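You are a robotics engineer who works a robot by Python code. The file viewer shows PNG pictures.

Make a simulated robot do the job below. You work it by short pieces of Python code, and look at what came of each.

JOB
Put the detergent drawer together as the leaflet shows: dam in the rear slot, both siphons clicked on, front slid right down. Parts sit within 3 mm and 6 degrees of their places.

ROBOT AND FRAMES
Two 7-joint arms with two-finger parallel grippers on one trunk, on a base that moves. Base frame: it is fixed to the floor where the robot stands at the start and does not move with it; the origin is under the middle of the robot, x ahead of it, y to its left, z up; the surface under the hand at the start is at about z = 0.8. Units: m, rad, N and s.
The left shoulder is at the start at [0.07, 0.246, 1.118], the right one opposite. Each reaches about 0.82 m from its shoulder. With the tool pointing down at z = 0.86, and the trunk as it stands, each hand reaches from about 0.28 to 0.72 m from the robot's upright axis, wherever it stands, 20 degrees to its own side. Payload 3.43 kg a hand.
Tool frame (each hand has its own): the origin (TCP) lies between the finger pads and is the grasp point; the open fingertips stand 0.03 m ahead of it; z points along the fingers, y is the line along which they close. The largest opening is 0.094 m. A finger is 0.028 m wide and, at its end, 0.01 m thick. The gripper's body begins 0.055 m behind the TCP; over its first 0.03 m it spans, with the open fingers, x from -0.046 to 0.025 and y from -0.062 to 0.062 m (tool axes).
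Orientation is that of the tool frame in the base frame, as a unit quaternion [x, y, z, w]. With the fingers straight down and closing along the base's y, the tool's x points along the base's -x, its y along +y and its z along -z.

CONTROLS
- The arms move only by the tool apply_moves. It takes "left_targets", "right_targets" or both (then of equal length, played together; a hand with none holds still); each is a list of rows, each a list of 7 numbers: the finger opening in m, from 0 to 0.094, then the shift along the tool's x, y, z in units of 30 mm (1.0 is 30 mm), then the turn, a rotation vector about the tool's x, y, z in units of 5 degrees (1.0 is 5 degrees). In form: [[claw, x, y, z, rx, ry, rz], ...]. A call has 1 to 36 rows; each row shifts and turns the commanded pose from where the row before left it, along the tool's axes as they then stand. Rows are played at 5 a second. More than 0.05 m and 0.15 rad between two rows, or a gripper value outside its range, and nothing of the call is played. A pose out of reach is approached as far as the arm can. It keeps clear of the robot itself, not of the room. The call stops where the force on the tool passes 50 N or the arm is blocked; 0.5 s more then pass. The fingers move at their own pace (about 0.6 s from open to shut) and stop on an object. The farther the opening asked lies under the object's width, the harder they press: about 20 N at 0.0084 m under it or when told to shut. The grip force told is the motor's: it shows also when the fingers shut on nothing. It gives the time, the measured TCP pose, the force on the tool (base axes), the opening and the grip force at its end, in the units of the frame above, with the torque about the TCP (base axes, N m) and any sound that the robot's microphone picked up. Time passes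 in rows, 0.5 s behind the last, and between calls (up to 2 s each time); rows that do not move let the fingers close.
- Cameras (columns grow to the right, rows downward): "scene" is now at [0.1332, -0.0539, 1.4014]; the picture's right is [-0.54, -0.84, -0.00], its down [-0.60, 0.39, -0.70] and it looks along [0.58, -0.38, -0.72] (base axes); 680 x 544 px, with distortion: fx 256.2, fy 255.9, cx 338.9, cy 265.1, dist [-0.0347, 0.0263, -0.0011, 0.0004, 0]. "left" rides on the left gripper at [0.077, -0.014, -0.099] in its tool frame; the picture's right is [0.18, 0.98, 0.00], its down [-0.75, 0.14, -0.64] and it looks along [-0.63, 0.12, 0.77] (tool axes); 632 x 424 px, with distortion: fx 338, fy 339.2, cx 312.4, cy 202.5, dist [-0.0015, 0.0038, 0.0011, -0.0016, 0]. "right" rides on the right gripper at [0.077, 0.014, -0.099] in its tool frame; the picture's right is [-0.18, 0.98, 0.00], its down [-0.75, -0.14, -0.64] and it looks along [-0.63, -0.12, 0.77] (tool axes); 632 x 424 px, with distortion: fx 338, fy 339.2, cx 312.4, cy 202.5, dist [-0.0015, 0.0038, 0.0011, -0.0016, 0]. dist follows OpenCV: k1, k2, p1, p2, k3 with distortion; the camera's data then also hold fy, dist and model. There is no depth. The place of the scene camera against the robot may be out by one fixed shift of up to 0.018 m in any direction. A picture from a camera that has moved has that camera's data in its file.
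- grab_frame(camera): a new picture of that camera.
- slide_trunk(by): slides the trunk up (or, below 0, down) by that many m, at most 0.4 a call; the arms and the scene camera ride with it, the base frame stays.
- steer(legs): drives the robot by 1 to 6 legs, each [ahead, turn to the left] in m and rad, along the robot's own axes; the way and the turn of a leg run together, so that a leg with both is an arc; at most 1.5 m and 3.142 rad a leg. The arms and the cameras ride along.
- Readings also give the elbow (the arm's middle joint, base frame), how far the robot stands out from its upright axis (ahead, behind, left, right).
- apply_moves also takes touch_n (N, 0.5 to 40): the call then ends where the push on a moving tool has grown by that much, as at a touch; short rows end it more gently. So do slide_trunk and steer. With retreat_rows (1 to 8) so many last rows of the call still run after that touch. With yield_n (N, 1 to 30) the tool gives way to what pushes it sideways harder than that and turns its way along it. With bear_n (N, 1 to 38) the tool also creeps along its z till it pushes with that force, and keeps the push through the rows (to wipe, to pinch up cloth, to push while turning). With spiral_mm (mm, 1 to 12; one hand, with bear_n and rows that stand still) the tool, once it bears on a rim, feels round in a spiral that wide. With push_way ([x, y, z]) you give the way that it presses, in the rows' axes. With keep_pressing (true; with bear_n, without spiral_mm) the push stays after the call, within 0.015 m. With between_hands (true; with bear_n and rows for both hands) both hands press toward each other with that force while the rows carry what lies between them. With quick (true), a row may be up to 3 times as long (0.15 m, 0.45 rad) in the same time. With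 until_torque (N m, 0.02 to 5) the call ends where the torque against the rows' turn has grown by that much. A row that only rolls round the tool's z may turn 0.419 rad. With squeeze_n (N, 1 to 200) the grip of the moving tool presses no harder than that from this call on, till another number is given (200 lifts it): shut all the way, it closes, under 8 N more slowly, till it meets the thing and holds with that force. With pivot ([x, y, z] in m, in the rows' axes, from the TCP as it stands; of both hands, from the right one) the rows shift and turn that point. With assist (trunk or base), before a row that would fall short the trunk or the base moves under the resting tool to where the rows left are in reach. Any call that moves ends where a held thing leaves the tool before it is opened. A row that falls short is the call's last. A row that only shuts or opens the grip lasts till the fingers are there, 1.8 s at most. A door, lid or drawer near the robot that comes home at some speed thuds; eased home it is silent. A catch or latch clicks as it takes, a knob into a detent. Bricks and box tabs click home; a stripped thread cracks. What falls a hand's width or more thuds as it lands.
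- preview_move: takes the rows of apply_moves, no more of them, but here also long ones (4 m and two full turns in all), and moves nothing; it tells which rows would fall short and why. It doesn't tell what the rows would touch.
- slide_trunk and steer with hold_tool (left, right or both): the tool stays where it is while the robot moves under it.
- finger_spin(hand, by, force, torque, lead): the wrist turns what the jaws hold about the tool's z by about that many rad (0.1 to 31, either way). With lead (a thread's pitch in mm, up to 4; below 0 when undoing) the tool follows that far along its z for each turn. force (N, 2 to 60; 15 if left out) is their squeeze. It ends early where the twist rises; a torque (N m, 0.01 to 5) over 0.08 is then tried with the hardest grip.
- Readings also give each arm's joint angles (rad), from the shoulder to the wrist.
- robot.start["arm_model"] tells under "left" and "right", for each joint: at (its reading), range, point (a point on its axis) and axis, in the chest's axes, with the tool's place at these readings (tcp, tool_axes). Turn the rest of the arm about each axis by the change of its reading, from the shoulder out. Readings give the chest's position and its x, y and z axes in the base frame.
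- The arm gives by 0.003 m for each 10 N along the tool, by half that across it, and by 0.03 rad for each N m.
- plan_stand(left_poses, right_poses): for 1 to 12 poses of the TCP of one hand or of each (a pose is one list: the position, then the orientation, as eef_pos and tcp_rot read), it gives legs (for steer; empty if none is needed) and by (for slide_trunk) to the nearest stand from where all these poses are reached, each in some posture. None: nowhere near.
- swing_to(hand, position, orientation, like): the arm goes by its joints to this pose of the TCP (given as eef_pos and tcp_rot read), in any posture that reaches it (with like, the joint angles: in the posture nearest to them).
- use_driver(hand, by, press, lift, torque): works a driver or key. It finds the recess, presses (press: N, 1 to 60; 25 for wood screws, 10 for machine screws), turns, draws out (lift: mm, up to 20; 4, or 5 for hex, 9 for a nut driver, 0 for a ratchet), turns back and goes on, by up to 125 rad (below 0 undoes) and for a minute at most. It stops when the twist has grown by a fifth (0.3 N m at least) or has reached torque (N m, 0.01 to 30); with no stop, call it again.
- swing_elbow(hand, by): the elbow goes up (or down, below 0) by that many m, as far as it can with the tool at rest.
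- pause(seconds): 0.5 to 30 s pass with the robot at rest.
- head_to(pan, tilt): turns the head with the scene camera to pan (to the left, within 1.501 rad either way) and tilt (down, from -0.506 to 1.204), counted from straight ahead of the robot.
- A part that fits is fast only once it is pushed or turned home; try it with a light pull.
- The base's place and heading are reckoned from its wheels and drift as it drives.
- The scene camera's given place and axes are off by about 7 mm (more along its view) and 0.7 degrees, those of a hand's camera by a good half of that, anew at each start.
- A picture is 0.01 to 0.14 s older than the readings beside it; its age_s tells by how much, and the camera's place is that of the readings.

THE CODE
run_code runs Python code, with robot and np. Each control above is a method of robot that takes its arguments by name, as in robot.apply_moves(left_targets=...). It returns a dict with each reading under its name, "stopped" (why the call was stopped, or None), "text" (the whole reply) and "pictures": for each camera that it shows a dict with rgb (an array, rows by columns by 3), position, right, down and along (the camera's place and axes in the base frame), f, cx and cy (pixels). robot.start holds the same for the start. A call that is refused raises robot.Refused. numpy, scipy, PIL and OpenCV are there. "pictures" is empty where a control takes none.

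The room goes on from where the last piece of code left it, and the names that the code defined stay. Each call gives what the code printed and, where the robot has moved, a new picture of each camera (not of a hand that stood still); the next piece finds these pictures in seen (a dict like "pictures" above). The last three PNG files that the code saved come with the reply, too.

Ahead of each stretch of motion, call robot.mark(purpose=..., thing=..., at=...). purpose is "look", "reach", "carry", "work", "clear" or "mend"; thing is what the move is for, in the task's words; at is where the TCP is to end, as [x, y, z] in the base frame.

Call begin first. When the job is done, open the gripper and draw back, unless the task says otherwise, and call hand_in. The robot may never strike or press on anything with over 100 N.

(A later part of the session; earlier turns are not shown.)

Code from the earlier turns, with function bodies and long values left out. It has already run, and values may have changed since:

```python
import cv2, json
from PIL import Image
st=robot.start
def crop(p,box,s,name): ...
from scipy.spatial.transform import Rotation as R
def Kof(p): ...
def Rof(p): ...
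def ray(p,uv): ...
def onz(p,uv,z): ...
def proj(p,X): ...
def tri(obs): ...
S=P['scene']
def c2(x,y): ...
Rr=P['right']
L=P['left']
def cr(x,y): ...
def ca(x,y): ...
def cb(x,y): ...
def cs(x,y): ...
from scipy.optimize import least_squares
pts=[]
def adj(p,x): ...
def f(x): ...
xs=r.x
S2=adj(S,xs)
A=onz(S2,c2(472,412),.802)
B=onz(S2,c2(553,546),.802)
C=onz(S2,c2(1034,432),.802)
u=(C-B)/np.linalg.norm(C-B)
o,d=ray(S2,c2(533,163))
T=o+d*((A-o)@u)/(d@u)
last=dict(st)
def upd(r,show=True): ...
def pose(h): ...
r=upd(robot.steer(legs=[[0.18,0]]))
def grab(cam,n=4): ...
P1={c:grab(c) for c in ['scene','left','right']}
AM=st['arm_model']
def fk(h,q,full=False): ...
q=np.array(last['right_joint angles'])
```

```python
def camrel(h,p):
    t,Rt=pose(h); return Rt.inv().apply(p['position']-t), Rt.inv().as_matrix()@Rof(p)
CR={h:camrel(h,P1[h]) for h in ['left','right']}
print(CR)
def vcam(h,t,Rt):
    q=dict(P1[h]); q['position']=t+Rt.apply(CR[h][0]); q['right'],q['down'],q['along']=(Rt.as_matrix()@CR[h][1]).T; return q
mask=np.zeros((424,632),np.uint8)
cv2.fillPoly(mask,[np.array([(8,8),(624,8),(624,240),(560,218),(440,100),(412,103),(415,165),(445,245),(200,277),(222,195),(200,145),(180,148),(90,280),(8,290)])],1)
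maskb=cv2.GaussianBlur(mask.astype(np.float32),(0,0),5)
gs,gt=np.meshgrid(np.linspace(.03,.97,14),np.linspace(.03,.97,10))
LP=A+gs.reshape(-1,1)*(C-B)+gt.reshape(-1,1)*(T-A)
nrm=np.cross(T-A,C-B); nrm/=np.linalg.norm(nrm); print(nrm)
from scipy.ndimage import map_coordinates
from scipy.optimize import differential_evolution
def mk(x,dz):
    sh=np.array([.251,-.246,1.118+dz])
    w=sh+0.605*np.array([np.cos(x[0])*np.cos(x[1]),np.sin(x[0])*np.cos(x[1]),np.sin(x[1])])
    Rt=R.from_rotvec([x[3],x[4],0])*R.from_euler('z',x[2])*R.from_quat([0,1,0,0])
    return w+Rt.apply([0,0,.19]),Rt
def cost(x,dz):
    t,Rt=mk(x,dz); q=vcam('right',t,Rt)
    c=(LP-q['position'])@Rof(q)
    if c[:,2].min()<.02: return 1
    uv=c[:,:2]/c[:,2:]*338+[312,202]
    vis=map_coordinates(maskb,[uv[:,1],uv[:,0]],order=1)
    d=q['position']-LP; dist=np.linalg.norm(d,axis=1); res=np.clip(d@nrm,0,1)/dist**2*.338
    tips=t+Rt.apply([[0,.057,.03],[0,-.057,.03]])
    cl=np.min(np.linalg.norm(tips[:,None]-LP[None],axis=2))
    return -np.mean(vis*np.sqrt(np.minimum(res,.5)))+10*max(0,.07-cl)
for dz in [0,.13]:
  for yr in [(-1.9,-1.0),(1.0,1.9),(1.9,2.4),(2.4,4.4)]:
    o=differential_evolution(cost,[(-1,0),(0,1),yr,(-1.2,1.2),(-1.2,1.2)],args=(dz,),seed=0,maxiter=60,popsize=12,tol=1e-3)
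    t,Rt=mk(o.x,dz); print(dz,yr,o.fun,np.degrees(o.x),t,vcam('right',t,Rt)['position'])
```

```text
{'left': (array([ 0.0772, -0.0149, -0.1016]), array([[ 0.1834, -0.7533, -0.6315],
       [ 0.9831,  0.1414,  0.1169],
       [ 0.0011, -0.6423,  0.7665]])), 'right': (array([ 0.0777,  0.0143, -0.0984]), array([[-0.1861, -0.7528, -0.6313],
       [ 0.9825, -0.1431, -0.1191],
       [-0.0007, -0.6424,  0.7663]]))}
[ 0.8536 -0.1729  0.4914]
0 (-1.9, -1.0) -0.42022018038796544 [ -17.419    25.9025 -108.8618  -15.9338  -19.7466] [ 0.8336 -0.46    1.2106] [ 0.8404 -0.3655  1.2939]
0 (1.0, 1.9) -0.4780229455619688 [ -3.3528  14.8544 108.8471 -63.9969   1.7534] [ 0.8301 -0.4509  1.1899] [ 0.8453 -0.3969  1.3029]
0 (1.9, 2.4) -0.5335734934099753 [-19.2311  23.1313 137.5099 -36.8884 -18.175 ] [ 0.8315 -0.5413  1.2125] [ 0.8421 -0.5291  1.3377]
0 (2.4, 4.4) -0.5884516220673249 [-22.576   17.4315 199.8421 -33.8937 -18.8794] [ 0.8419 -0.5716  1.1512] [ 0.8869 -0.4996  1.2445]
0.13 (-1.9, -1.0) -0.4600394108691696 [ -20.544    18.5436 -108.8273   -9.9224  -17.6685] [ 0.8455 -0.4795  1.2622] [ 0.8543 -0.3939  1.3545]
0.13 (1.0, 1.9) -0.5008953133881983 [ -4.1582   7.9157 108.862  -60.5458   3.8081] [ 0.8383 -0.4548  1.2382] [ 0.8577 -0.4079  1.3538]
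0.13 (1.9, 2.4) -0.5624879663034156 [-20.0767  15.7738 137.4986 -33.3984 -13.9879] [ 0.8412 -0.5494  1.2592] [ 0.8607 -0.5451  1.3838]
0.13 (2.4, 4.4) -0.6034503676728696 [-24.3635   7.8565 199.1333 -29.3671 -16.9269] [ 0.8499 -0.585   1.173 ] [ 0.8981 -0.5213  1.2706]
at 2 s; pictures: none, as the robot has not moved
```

```python
from scipy.interpolate import PchipInterpolator, CubicSpline
DOWN=R.from_quat([0,1,0,0])
def ori(yaw,tx=0,ty=0): return R.from_rotvec(np.radians([tx,ty,0]))*R.from_euler('z',yaw,degrees=True)*DOWN
def rows_from(p0,R0,ps,Rs,ws):
    rows=[]
    for p,Rt,w in zip(ps,Rs,ws):
        d=R0.inv().apply(np.array(p)-p0)/.03; rv=(R0.inv()*Rt).as_rotvec()/np.radians(5)
        rows.append([float(w),*map(float,d),*map(float,rv)]); p0=np.array(p);R0=Rt
    return rows
def bez(cp,s):
    cp=[np.array(c,float) for c in cp]
    while len(cp)>1: cp=[(1-s)*a+s*b for a,b in zip(cp[:-1],cp[1:])]
    return cp[0]
def ease(n):
    v=np.minimum(np.minimum(np.arange(n)+.7,n-np.arange(n)-.3),3.); return np.cumsum(v)/v.sum()
def path(h,cps,R1,w1=None,w0=None,n=None,step=.035,start=None,rs=(0,1)):
    p0,R0=start or pose(h)
    w0=last[h+'_width'] if w0 is None else w0; w1=w0 if w1 is None else w1
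    rv=(R0.inv()*R1).as_rotvec()
    for m in ([n] if n else range(2,37)):
        s=ease(m); ps=[bez([p0]+list(cps),x) for x in s]
        Rs=[R0*R.from_rotvec(rv*np.clip((x-rs[0])/(rs[1]-rs[0]),0,1)) for x in s]
        rows=rows_from(p0,R0,ps,Rs,np.clip(w0+(w1-w0)*s,0,.094)); a=np.array(rows)
        if np.linalg.norm(a[:,1:4],axis=1).max()*.03<step and np.linalg.norm(a[:,4:],axis=1).max()*np.radians(5)<.135: break
    return rows,ps,Rs
tl=np.array([.84,-.572,1.16]); Rl=ori(-160,-33,-19)
rows,ps,Rs=path('right',[(.62,-.45,1.2),(.78,-.52,1.21),tl],Rl)
print(len(rows))
LPf=np.array([A+a*(C-B)+b*(T-A) for a in np.linspace(0,1,30) for b in np.linspace(0,1,20)])
print([round(np.min(np.linalg.norm((p+Rt.apply([[0,.057,.03],[0,-.057,.03],[-.046,.062,-.055],[-.046,-.062,-.055]]))[:,None]-LPf[None],axis=2)),3) for p,Rt in zip(ps,Rs)])
print(proj(vcam('right',tl,Rl),[A,A+C-B,T,T+C-B]))
print(robot.preview_move(right_targets=rows)['text'])
```

```text
24
[np.float64(0.17), np.float64(0.176), np.float64(0.184), np.float64(0.182), np.float64(0.166), np.float64(0.151), np.float64(0.137), np.float64(0.126), np.float64(0.118), np.float64(0.114), np.float64(0.114), np.float64(0.116), np.float64(0.12), np.float64(0.108), np.float64(0.096), np.float64(0.085), np.float64(0.075), np.float64(0.067), np.float64(0.063), np.float64(0.063), np.float64(0.067), np.float64(0.073), np.float64(0.078), np.float64(0.08)]
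[[ 18.7946  -2.6989]
 [344.8986  94.1473]
 [-17.0144 281.0295]
 [452.5266 237.8463]]
every row is in reach
at 2 s; pictures: scene
```

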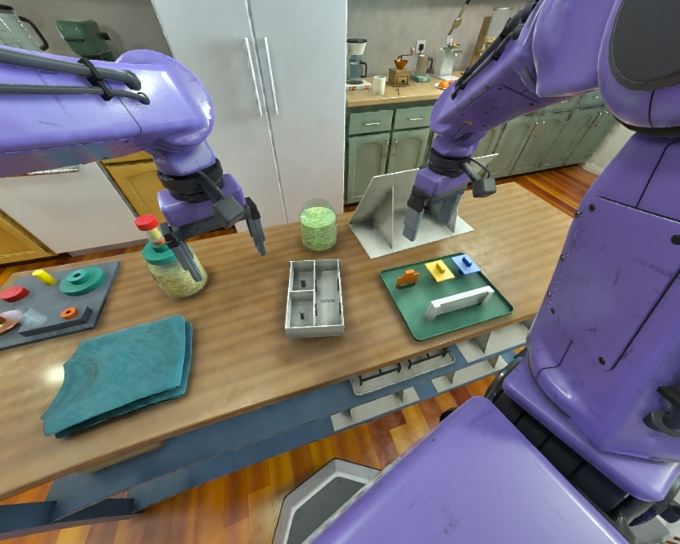

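```python
def cost2(x,dz,pr=False):
    t,Rt=mk(x,dz); q=vcam('right',t,Rt)
    c=(LP-q['position'])@Rof(q)
    if c[:,2].min()<.02: return 1
    uv=c[:,:2]/c[:,2:]*338+[312,202]
    vis=map_coordinates(maskb,[uv[:,1],uv[:,0]],order=1)
    d=q['position']-LP; dist=np.linalg.norm(d,axis=1); res=np.clip(d@nrm,0,1)/dist**2*.338
    tips=t+Rt.apply([[0,.057,.03],[0,-.057,.03]])
    cl=np.min(np.linalg.norm(tips[:,None]-LP[None],axis=2))
    if pr: print('vis',vis.mean(),'res',res.min(),np.median(res),'cl',cl)
    return -np.mean(vis*(np.sqrt(np.minimum(res,.4))+1.0))+10*max(0,.08-cl)
for yr in [(2.2,3.14),(3.14,4.4)]:
  for sd in range(2):
    o=differential_evolution(cost2,[(-1,0),(0,1),yr,(-1.2,1.2),(-1.2,1.2)],args=(0,),seed=sd,maxiter=80,popsize=12,tol=1e-4)
    t,Rt=mk(o.x,0); print(yr,o.fun,np.degrees(o.x),t,vcam('right',t,Rt)['position']); cost2(o.x,0,True)
    print(proj(vcam('right',t,Rt),[A,A+C-B,T,T+C-B]).round().tolist())
```

```text
(2.2, 3.14) -1.5395276586876998 [-23.3031  26.4053 173.574  -37.9595 -10.8398] [ 0.7818 -0.5765  1.2404] [ 0.8376 -0.5298  1.3436]
vis 0.9884271 res 0.16448563747235984 0.32241074908378253 cl 0.13431833646503308
[[2.0, 49.0], [306.0, 11.0], [36.0, 229.0], [439.0, 97.0]]
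(2.2, 3.14) -1.5395201684963986 [-23.3527  26.3664 173.4833 -37.8871 -10.7709] [ 0.7816 -0.5768  1.2398] [ 0.8374 -0.5304  1.3431]
vis 0.9882252 res 0.1646470502877974 0.3227717248886185 cl 0.13382190216485407
[[2.0, 49.0], [306.0, 11.0], [36.0, 229.0], [439.0, 96.0]]
(3.14, 4.4) -1.537855003503837 [-20.9538  26.3608 186.416  -38.6926 -14.1784] [ 0.8003 -0.5574  1.2437] [ 0.854  -0.4945  1.339 ]
vis 0.98904854 res 0.16081560458020866 0.3127350772278522 cl 0.13561027612384846
[[-1.0, 10.0], [308.0, 39.0], [32.0, 204.0], [420.0, 142.0]]
(3.14, 4.4) -1.5378638319904885 [-20.9429  26.3019 186.4615 -38.7256 -14.2052] [ 0.8007 -0.5575  1.2432] [ 0.8543 -0.4945  1.3385]
vis 0.9888545 res 0.16102789273891138 0.313277527444868 cl 0.1352237209768708
[[-1.0, 11.0], [308.0, 40.0], [31.0, 204.0], [420.0, 143.0]]
at 2 s; pictures: none, as the robot has not moved
```

```python
tl=np.array([.803,-.558,1.232]); Rl=ori(-172,-37.5,-14)
rows,ps,Rs=path('right',[(.66,-.47,1.21),tl],Rl)
pv=robot.preview_move(right_targets=rows)['text']; print(len(rows),pv)
if pv.startswith('every'):
    robot.mark(purpose='look',thing='leaflet',at=tl.tolist())
    r=upd(robot.apply_moves(right_targets=rows))
    P2=grab('right',8)
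    crop(P2,(0,0,470,260),3,'a.png')
    W,H=1260,891
    g1,g2=np.meshgrid(np.linspace(1.08,-.08,W),np.linspace(1.08,-.08,H))
    X=A+g1.reshape(-1,1)*(C-B)+g2.reshape(-1,1)*(T-A)
    c=(X-P2['position'])@Rof(P2); uv=(c[:,:2]/c[:,2:]*[338,339.2]+[312.4,202.5]).reshape(H,W,2).astype(np.float32)
    Image.fromarray(cv2.remap(P2['rgb'],uv[...,0],uv[...,1],cv2.INTER_CUBIC)).save('b.png')
```

```text
25 every row is in reach
time_s: 7.5
left_eef_pos: [0.6516, -0.053, 1.1186]
left_tcp_rot: [-0.001, 1.0, 0.001, 0.0]
left_force: [-0.3, 0.1, -0.1]
left_torque: [-0.02, 0.01, -0.03]
left_width: 0.094
left_gripper_force: 0.0
left_joint angles: [2.615, -0.18, 0.738, 1.278, 0.255, -1.625, 1.264]
left_elbow: [0.4078, 0.1772, 1.3494]
right_eef_pos: [0.8005, -0.5583, 1.2328]
right_tcp_rot: [0.937, 0.065, 0.098, 0.329]
right_force: [0.3, -0.3, 0.0]
right_torque: [-0.02, 0.03, 0.01]
right_width: 0.0939
right_gripper_force: 0.0
right_joint angles: [2.173, -0.031, -1.243, 0.721, 1.012, -1.459, 2.768]
right_elbow: [0.4919, -0.2641, 1.2745]
right joints allow a turn about the tool's z of: [0.175, -6.109]
trunk travel left (down, up): [-0.698, 0.142]
robot x, y, heading: [0.177, 0.0035, 0.003]
stands out: [0.698, 0.272, 0.309, 0.625]
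chest position: [0.178, -0.0003, 1.1183]
chest axes: [[1.0, 0.0013, 0.0], [-0.0013, 1.0, 0.0001], [0.0, -0.0001, 1.0]]
head pan, tilt: [-0.574, 0.801]
at 8 s; pictures: scene, right, a.png, b.png
```

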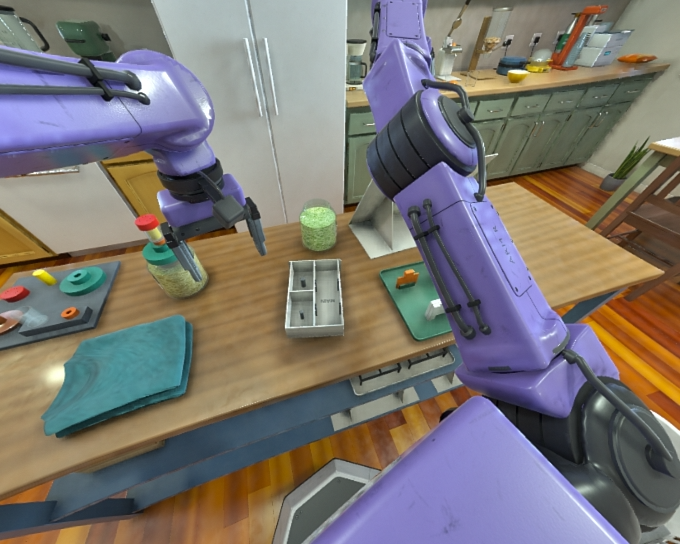

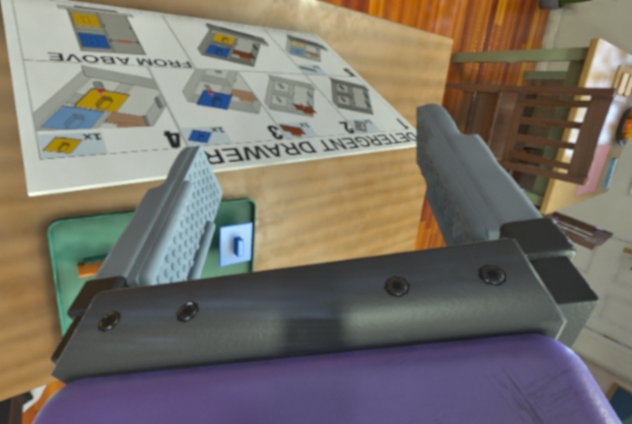

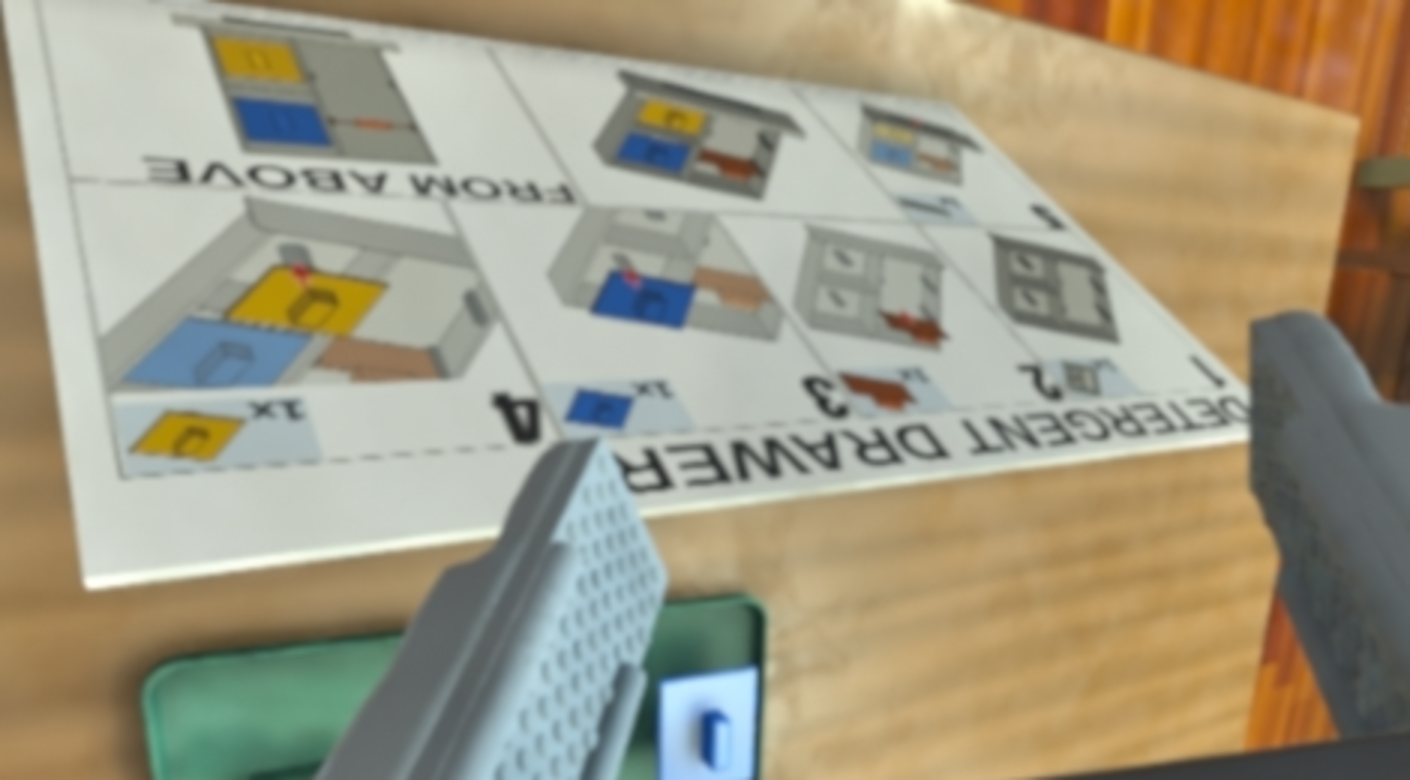

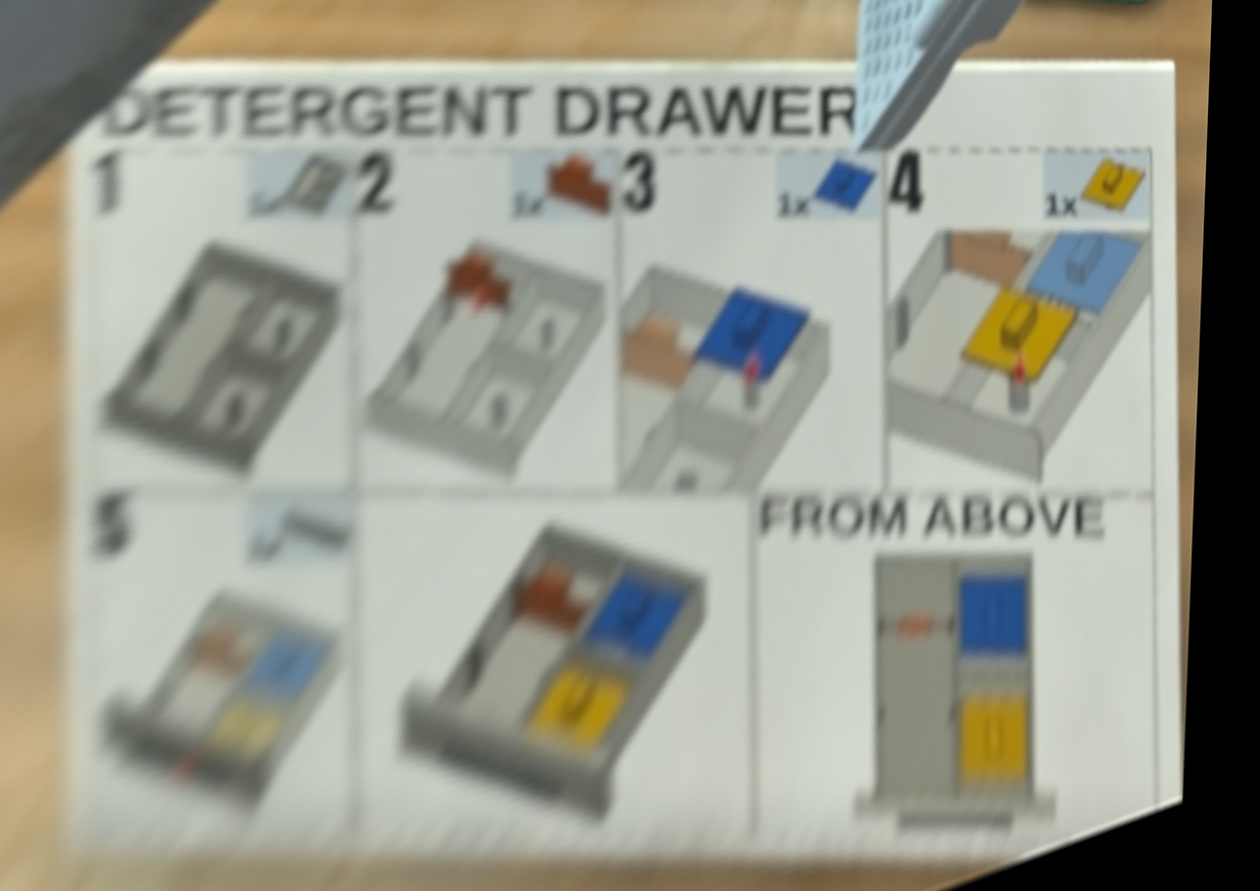

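```python
R1=P1['right'];L1=P1['left']
def cv(x0,y0,s): return lambda x,y:(x0+(x+.5)/s-.5,y0+(y+.5)/s-.5)
r0=cv(90,30,4); r1=cv(20,0,4); r1b=cv(400,0,5); l1=cv(10,0,5)
for n,a,b in [('dam tab farL',(875,775),(1005,357)),('dam tab farR',(955,779),(1113,366)),('dam tab nearL',(873,745),(1005,312)),('dam topL',(814,722),(926,299)),('dam topR',(1014,738),(1199,324)),
  ('y nearL',(511,593),(499,79)),('y nearR',(703,606),(763,102)),('y farR',(701,777),(789,406)),('y farL',(532,767),(562,386)),('y tab',(601,723),(630,275)),('b nearL',(212,573),(80,38))]:
    print(n,tri([(Rr,r0(*a)),(R1,r1(*b))]))
p2=cv(0,0,3)
print('b tab',tri([(R1,r1(228,242)),(P2,p2(722,742))]))
print('b nearL',tri([(R1,r1(80,38)),(P2,p2(757,668))]))
print('b nearR',tri([(R1,r1(350,65)),(P2,p2(660,680))]))
for n,a,b in [('T mid',(668,610),(648,163)),('T left',(905,693),(950,381)),('post rear',(945,390),(955,27)),('post front',(583,817),(720,447)),('flange',(112,925),(82,348))]:
    print(n,tri([(R1,r1b(*a)),(L1,l1(*b))]))
S1=adj(P1['scene'],xs)
crop(S1,(375,240,520,345),9,'a.png')
crop(S1,(275,250,355,345),11,'b.png')
```

```text
dam tab farL (array([ 0.6102, -0.4812,  0.8596]), [array([-0.3,  0.1]), array([ 0.4, -0.1])])
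dam tab farR (array([ 0.6173, -0.4563,  0.859 ]), [array([-0.4,  0.1]), array([ 0.5, -0.1])])
dam tab nearL (array([ 0.6015, -0.4797,  0.8548]), [array([ 0.1, -0. ]), array([-0.1,  0. ])])
dam topL (array([ 0.5989, -0.4996,  0.8427]), [array([-0.3,  0.1]), array([ 0.4, -0.1])])
dam topR (array([ 0.6166, -0.4354,  0.8442]), [array([-0., -0.]), array([ 0., -0.])])
y nearL (array([ 0.5363, -0.582 ,  0.8346]), [array([-0.2,  0. ]), array([ 0.2, -0. ])])
y nearR (array([ 0.5515, -0.5246,  0.8356]), [array([-0.3,  0.1]), array([ 0.4, -0.1])])
y farR (array([ 0.6204, -0.5444,  0.8376]), [array([-0.1,  0. ]), array([ 0.2, -0. ])])
y farL (array([ 0.6042, -0.5994,  0.8387]), [array([-0.1,  0. ]), array([ 0.2, -0. ])])
y tab (array([ 0.5775, -0.5634,  0.8534]), [array([-0.2,  0.1]), array([ 0.3, -0.1])])
b nearL (array([ 0.5119, -0.669 ,  0.8348]), [array([-0.1,  0. ]), array([0.1, 0. ])])
b tab (array([ 0.5521, -0.646 ,  0.8614]), [array([-1., -0.]), array([-0.4, -0. ])])
b nearL (array([ 0.518 , -0.7246,  0.7501]), [array([6.5, 1.1]), array([2.7, 0.7])])
b nearR (array([ 0.5374, -0.6593,  0.7456]), [array([4.7, 0.7]), array([2.4, 0.4])])
T mid (array([ 0.6945, -0.2219,  0.851 ]), [array([ 0.7, -2.5]), array([-0.8,  2.5])])
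T left (array([ 0.7278, -0.1645,  0.8477]), [array([ 0.4, -1.5]), array([-0.6,  1.4])])
post rear (array([ 0.664 , -0.1662,  0.8325]), [array([ 1.5, -3.8]), array([-1.2,  3.7])])
post front (array([ 0.7583, -0.2203,  0.8351]), [array([ 0.3, -1.5]), array([-0.6,  1.4])])
flange (array([ 0.7495, -0.3374,  0.8605]), [array([ 0.2, -1.8]), array([-0.8,  1.8])])
at 8 s; pictures: a.png, b.png
```

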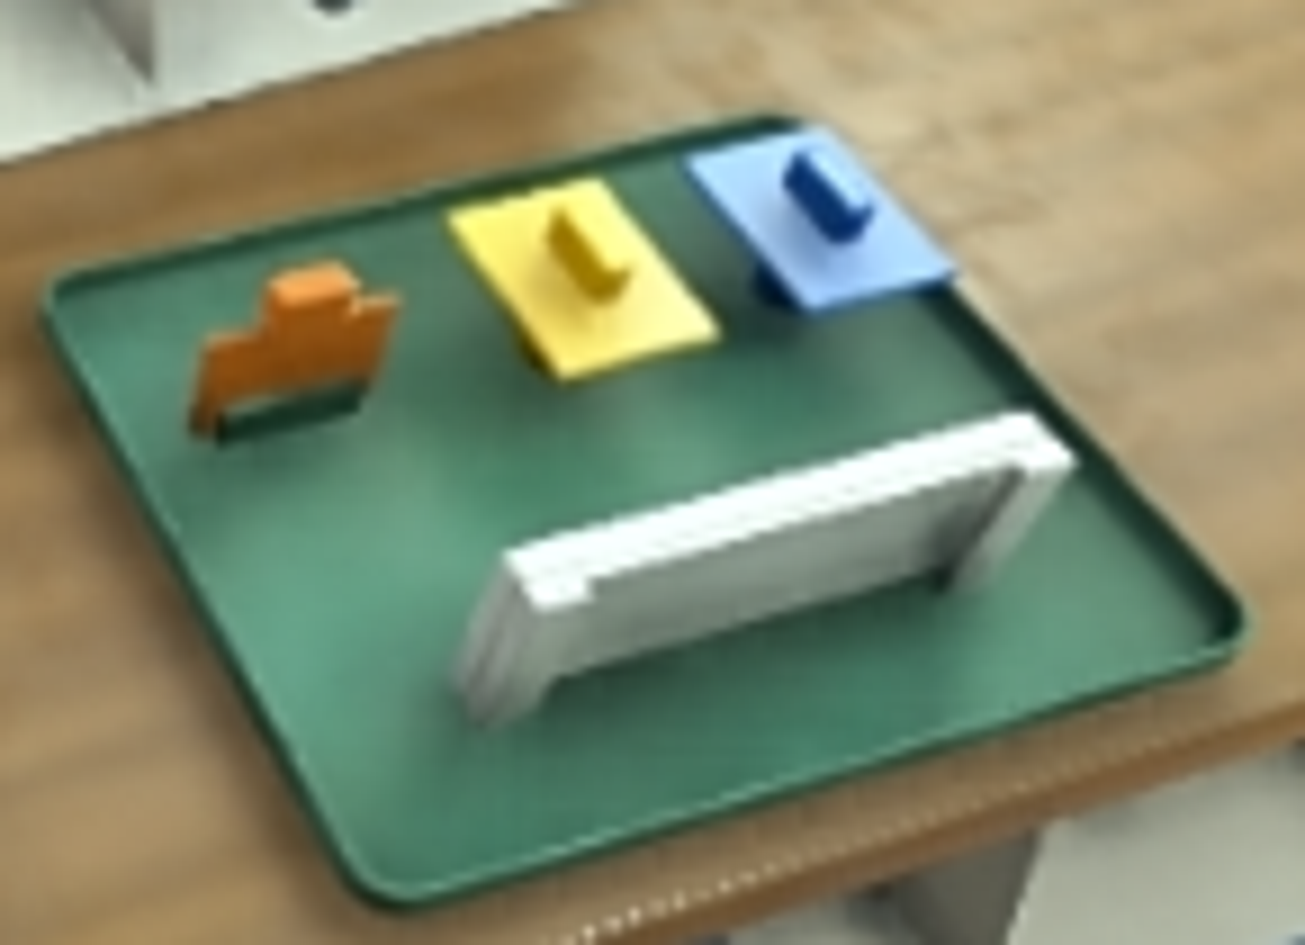

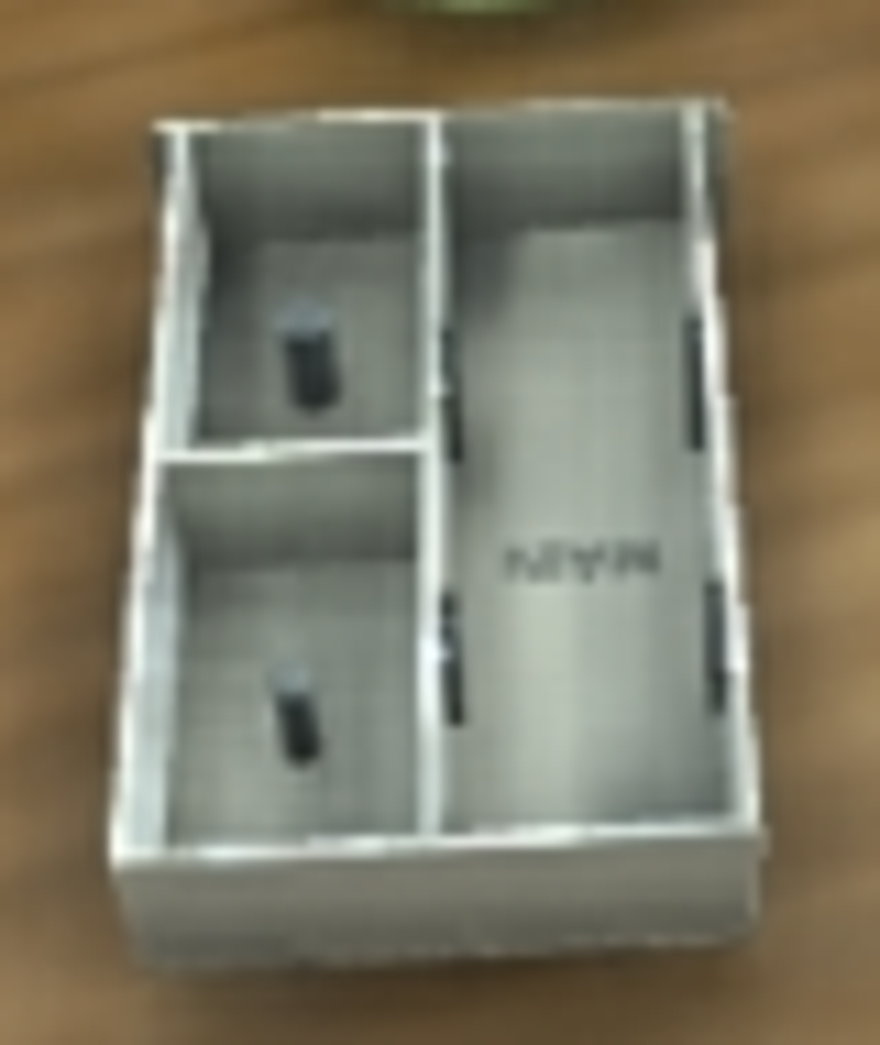

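```python
DC=np.array([.695,-.222,0]); dyaw=np.radians(-30)
def D2W(v,DC_=None,yw=None):
    return R.from_euler('z',dyaw if yw is None else yw).apply(v)+(DC if DC_ is None else DC_)
def W2D(v): return R.from_euler('z',-dyaw).apply(np.array(v)-DC)
maskL=np.zeros((424,632),np.uint8)
cv2.fillPoly(maskL,[np.array([(12,12),(620,12),(620,280),(555,262),(450,122),(425,125),(405,180),(430,260),(170,228),(200,140),(197,76),(165,78),(25,195),(12,200)])],1)
mL=cv2.GaussianBlur(maskL.astype(np.float32),(0,0),6)
TP=D2W([[a,b,z] for a in [-.06,.05,.11,.135] for b in [-.08,0,.09] for z in [.82,.85,.91]])
hand=np.array([[0,.057,.03],[0,-.057,.03],[-.046,.062,-.055],[-.046,-.062,-.055],[.025,.062,-.055],[.025,-.062,-.055],[.1,-.035,-.1],[.1,.01,-.1],[-.055,0,-.19],[0,.06,-.19],[0,-.06,-.19]])
def costL(x,pr=False):
    t=x[:3];Rt=ori(*x[3:]); q=vcam('left',t,Rt)
    c=(TP-q['position'])@Rof(q)
    if c[:,2].min()<.02: return 5
    uv=c[:,:2]/c[:,2:]*338+[312,202]
    vis=map_coordinates(mL,[uv[:,1],uv[:,0]],order=1)
    hp=W2D(t+Rt.apply(hand)); w=t+Rt.apply([0,0,-.19]); re=np.linalg.norm(w-[.25,.246,1.118])
    d=np.linalg.norm(q['position']-D2W([.11,.07,.85]))
    if pr: print(vis.mean(),d,re,hp.min(0),W2D(q['position']))
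    return -vis.mean()+2*d+20*max(0,.17-hp[:,1].min())+20*max(0,.92-hp[:,2].min())+20*max(0,re-.59)+.0015*np.hypot(x[4],x[5])+.0003*abs(x[3])
o=differential_evolution(costL,[(.55,.85),(-.1,.15),(.92,1.15),(-110,10),(-40,40),(-40,40)],seed=0,maxiter=120,popsize=14,tol=1e-4)
print(o.x,o.fun);costL(o.x,True)
print('jar2',onz(S1,(184,283),.8),'jar1',onz(S1,(319,243),.8))
```

```text
[   0.7779   -0.0389    0.9508 -109.9893  -39.865    12.6033] -0.18824787529098025
0.9365952 0.32631791266378896 0.5899352635521972 [-0.106   0.17    0.9268] [-0.0583  0.3203  0.9746]
jar2 [0.9573 0.0779 0.8   ] jar1 [ 0.9002 -0.3459  0.8   ]
at 8 s; pictures: none, as the robot has not moved
```

```python
o=differential_evolution(costL,[(.55,.85),(-.1,.15),(.92,1.15),(-70,10),(-20,20),(-20,20)],seed=0,maxiter=120,popsize=14,tol=1e-4)
print(o.x,o.fun);costL(o.x,True)
xl=o.x
print(proj(vcam('left',xl[:3],ori(*xl[3:])),D2W([[.11,.075,.85],[.11,-.075,.85],[-.11,.07,.85],[-.11,-.07,.85],[-.045,-.034,.85],[.11,.085,.91]])).round())
tp=np.array([.608,-.4675,.945]); Rp=ori(-105.2)
rows,ps,Rs=path('right',[(.60,-.49,1.22),(.60,-.4675,1.08),tp],Rp,w1=.04)
print(len(rows),[round(float(np.min(np.linalg.norm((p+Rt.apply(hand*[1,-1,1]))[:,None]-LPf[None],axis=2))),3) for p,Rt in zip(ps,Rs)])
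rowsL,_,_=path('left',[(.70,.01,1.08),xl[:3]],ori(*xl[3:]),w0=.094,n=len(rows))
print(robot.preview_move(right_targets=rows,left_targets=rowsL)['text'])
```

```text
[  0.7756  -0.0119   1.0328 -69.489  -19.9984   7.4943] -0.06738100749658582
0.9340156 0.40687658534552074 0.5899954001048366 [-0.1401  0.17    0.9912] [-0.1099  0.293   1.1097]
[[315. 170.]
 [229. 186.]
 [177. -17.]
 [ 96.  46.]
 [164.  88.]
 [307. 208.]]
17 [0.115, 0.111, 0.112, 0.122, 0.136, 0.14, 0.13, 0.121, 0.114, 0.109, 0.11, 0.117, 0.114, 0.11, 0.114, 0.119, 0.122]
every row is in reach
at 8 s; pictures: scene
```

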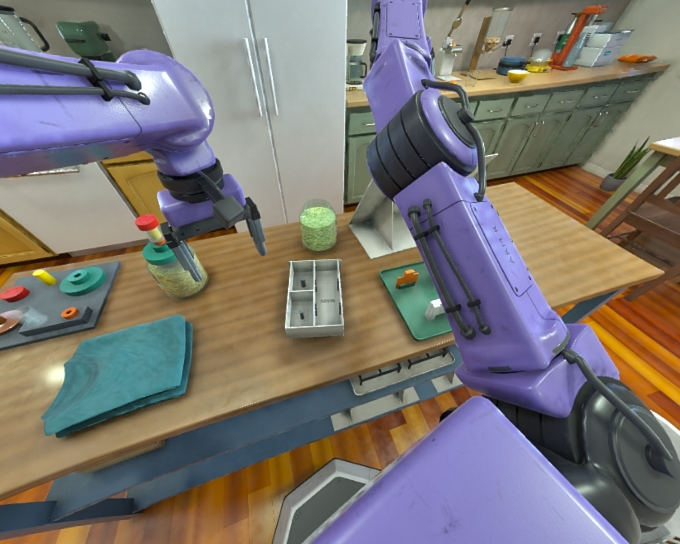

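```python
o=differential_evolution(costL,[(.55,.85),(-.1,.15),(.975,1.15),(-115,10),(-40,40),(-40,40)],seed=0,maxiter=120,popsize=14,tol=1e-4)
print(o.x,o.fun);costL(o.x,True)
xl=o.x
print(proj(vcam('left',xl[:3],ori(*xl[3:])),D2W([[.11,.075,.85],[.11,-.075,.85],[-.11,.07,.85],[-.11,-.07,.85],[-.045,-.034,.85],[.11,.085,.91],[-.055,.035,.85]])).round())
rowsL,_,_=path('left',[(.71,.0,1.08),xl[:3]],ori(*xl[3:]),w0=.094)
rows,ps,Rs=path('right',[(.60,-.49,1.22),(.60,-.4675,1.08),tp],Rp,w1=.04,n=len(rowsL))
print(len(rows),robot.preview_move(right_targets=rows,left_targets=rowsL)['text'])
```

```text
[   0.7789   -0.0497    0.975  -114.9985  -29.889     7.9521] -0.1978830504764105
0.94110763 0.3311659345573305 0.5898221263618268 [-0.0983  0.17    0.9441] [-0.0458  0.3065  1.0217]
[[411. 119.]
 [350. 181.]
 [148.  78.]
 [170. 158.]
 [230. 151.]
 [424. 176.]
 [222. 115.]]
18 every row is in reach
at 8 s; pictures: scene
```

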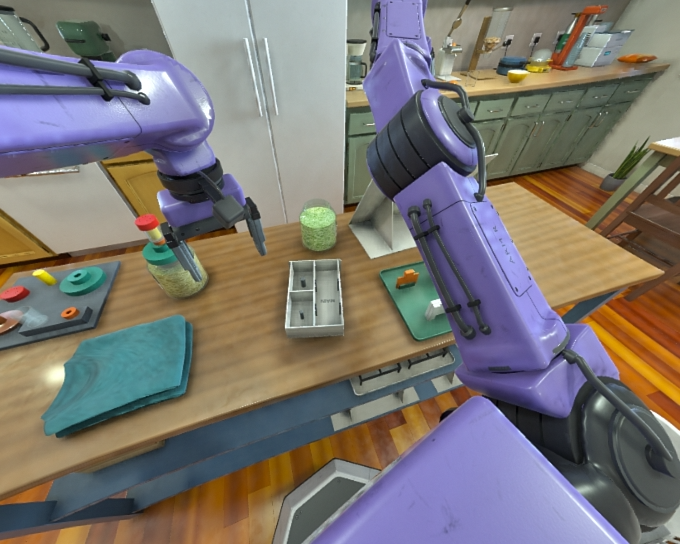

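```python
tL=np.array([.775,-.04,.97]);RL=ori(-112,-25,6)
rowsL,_,_=path('left',[(.71,.0,1.08),tL],RL,w0=.094)
rows,ps,Rs=path('right',[(.60,-.49,1.22),(.60,-.4675,1.08),tp],Rp,w1=.04,n=len(rowsL))
pv=robot.preview_move(right_targets=rows,left_targets=rowsL)['text'];print(pv)
def brief(r):
    t,Rt=pose('right'); e=(Rt*DOWN.inv()).as_euler('zxy',degrees=True)
    print('stopped',r['stopped'],'| pos',t,'yaw/tilt',e.round(2),'F',r['right_force'],'T',r['right_torque'],'w',r['right_width'],'g',r['right_gripper_force'])
    skip=('time_s','left_','right_eef','right_tcp','right_force:','right_torque:','right_width','right_gripper','right_elbow','trunk','robot x','stands','chest','head')
    print('\n'.join(l for l in r['text'].split('\n') if not l.startswith(skip)))
def grabh(h,n=4):
    q=grab(h,n); q['tcp']=pose(h); return q
if pv.startswith('every'):
    robot.mark(purpose='reach',thing='dam',at=tp.tolist())
    r=upd(robot.apply_moves(right_targets=rows,left_targets=rowsL))
    R3=grabh('right');L3=grabh('left')
    crop(R3,(150,0,450,220),4,'a.png'); crop(L3,(110,10,450,200),4,'b.png')
```

```text
every row is in reach
time_s: 12.2
left_eef_pos: [0.7743, -0.0393, 0.9686]
left_tcp_rot: [0.809, 0.544, -0.164, 0.152]
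left_force: [0.3, 0.0, -1.0]
left_torque: [-0.02, 0.01, -0.02]
left_width: 0.094
left_gripper_force: 0.1
left_joint angles: [1.829, 0.096, 1.141, 0.941, -0.293, -1.433, -0.906]
left_elbow: [0.529, 0.2504, 1.1785]
right_eef_pos: [0.608, -0.4677, 0.9448]
right_tcp_rot: [0.795, 0.607, 0.001, 0.0]
right_force: [-0.3, 0.4, -0.1]
right_torque: [-0.02, -0.01, 0.01]
right_width: 0.0401
right_gripper_force: 0.1
right_joint angles: [2.625, 0.152, -0.56, 1.855, 0.457, -0.911, 1.363]
right_elbow: [0.4105, -0.3055, 1.3558]
left joints allow a turn about the tool's z of: [2.443, -4.363]
right joints allow a turn about the tool's z of: [1.92, -5.236]
trunk travel left (down, up): [-0.698, 0.142]
robot x, y, heading: [0.177, 0.0035, 0.003]
stands out: [0.676, 0.272, 0.327, 0.527]
chest position: [0.1781, -0.0001, 1.1183]
chest axes: [[1.0, 0.0013, -0.0001], [-0.0013, 1.0, -0.0001], [0.0001, 0.0001, 1.0]]
head pan, tilt: [-0.574, 0.801]
at 12 s; pictures: scene, right, left, a.png, b.png
```

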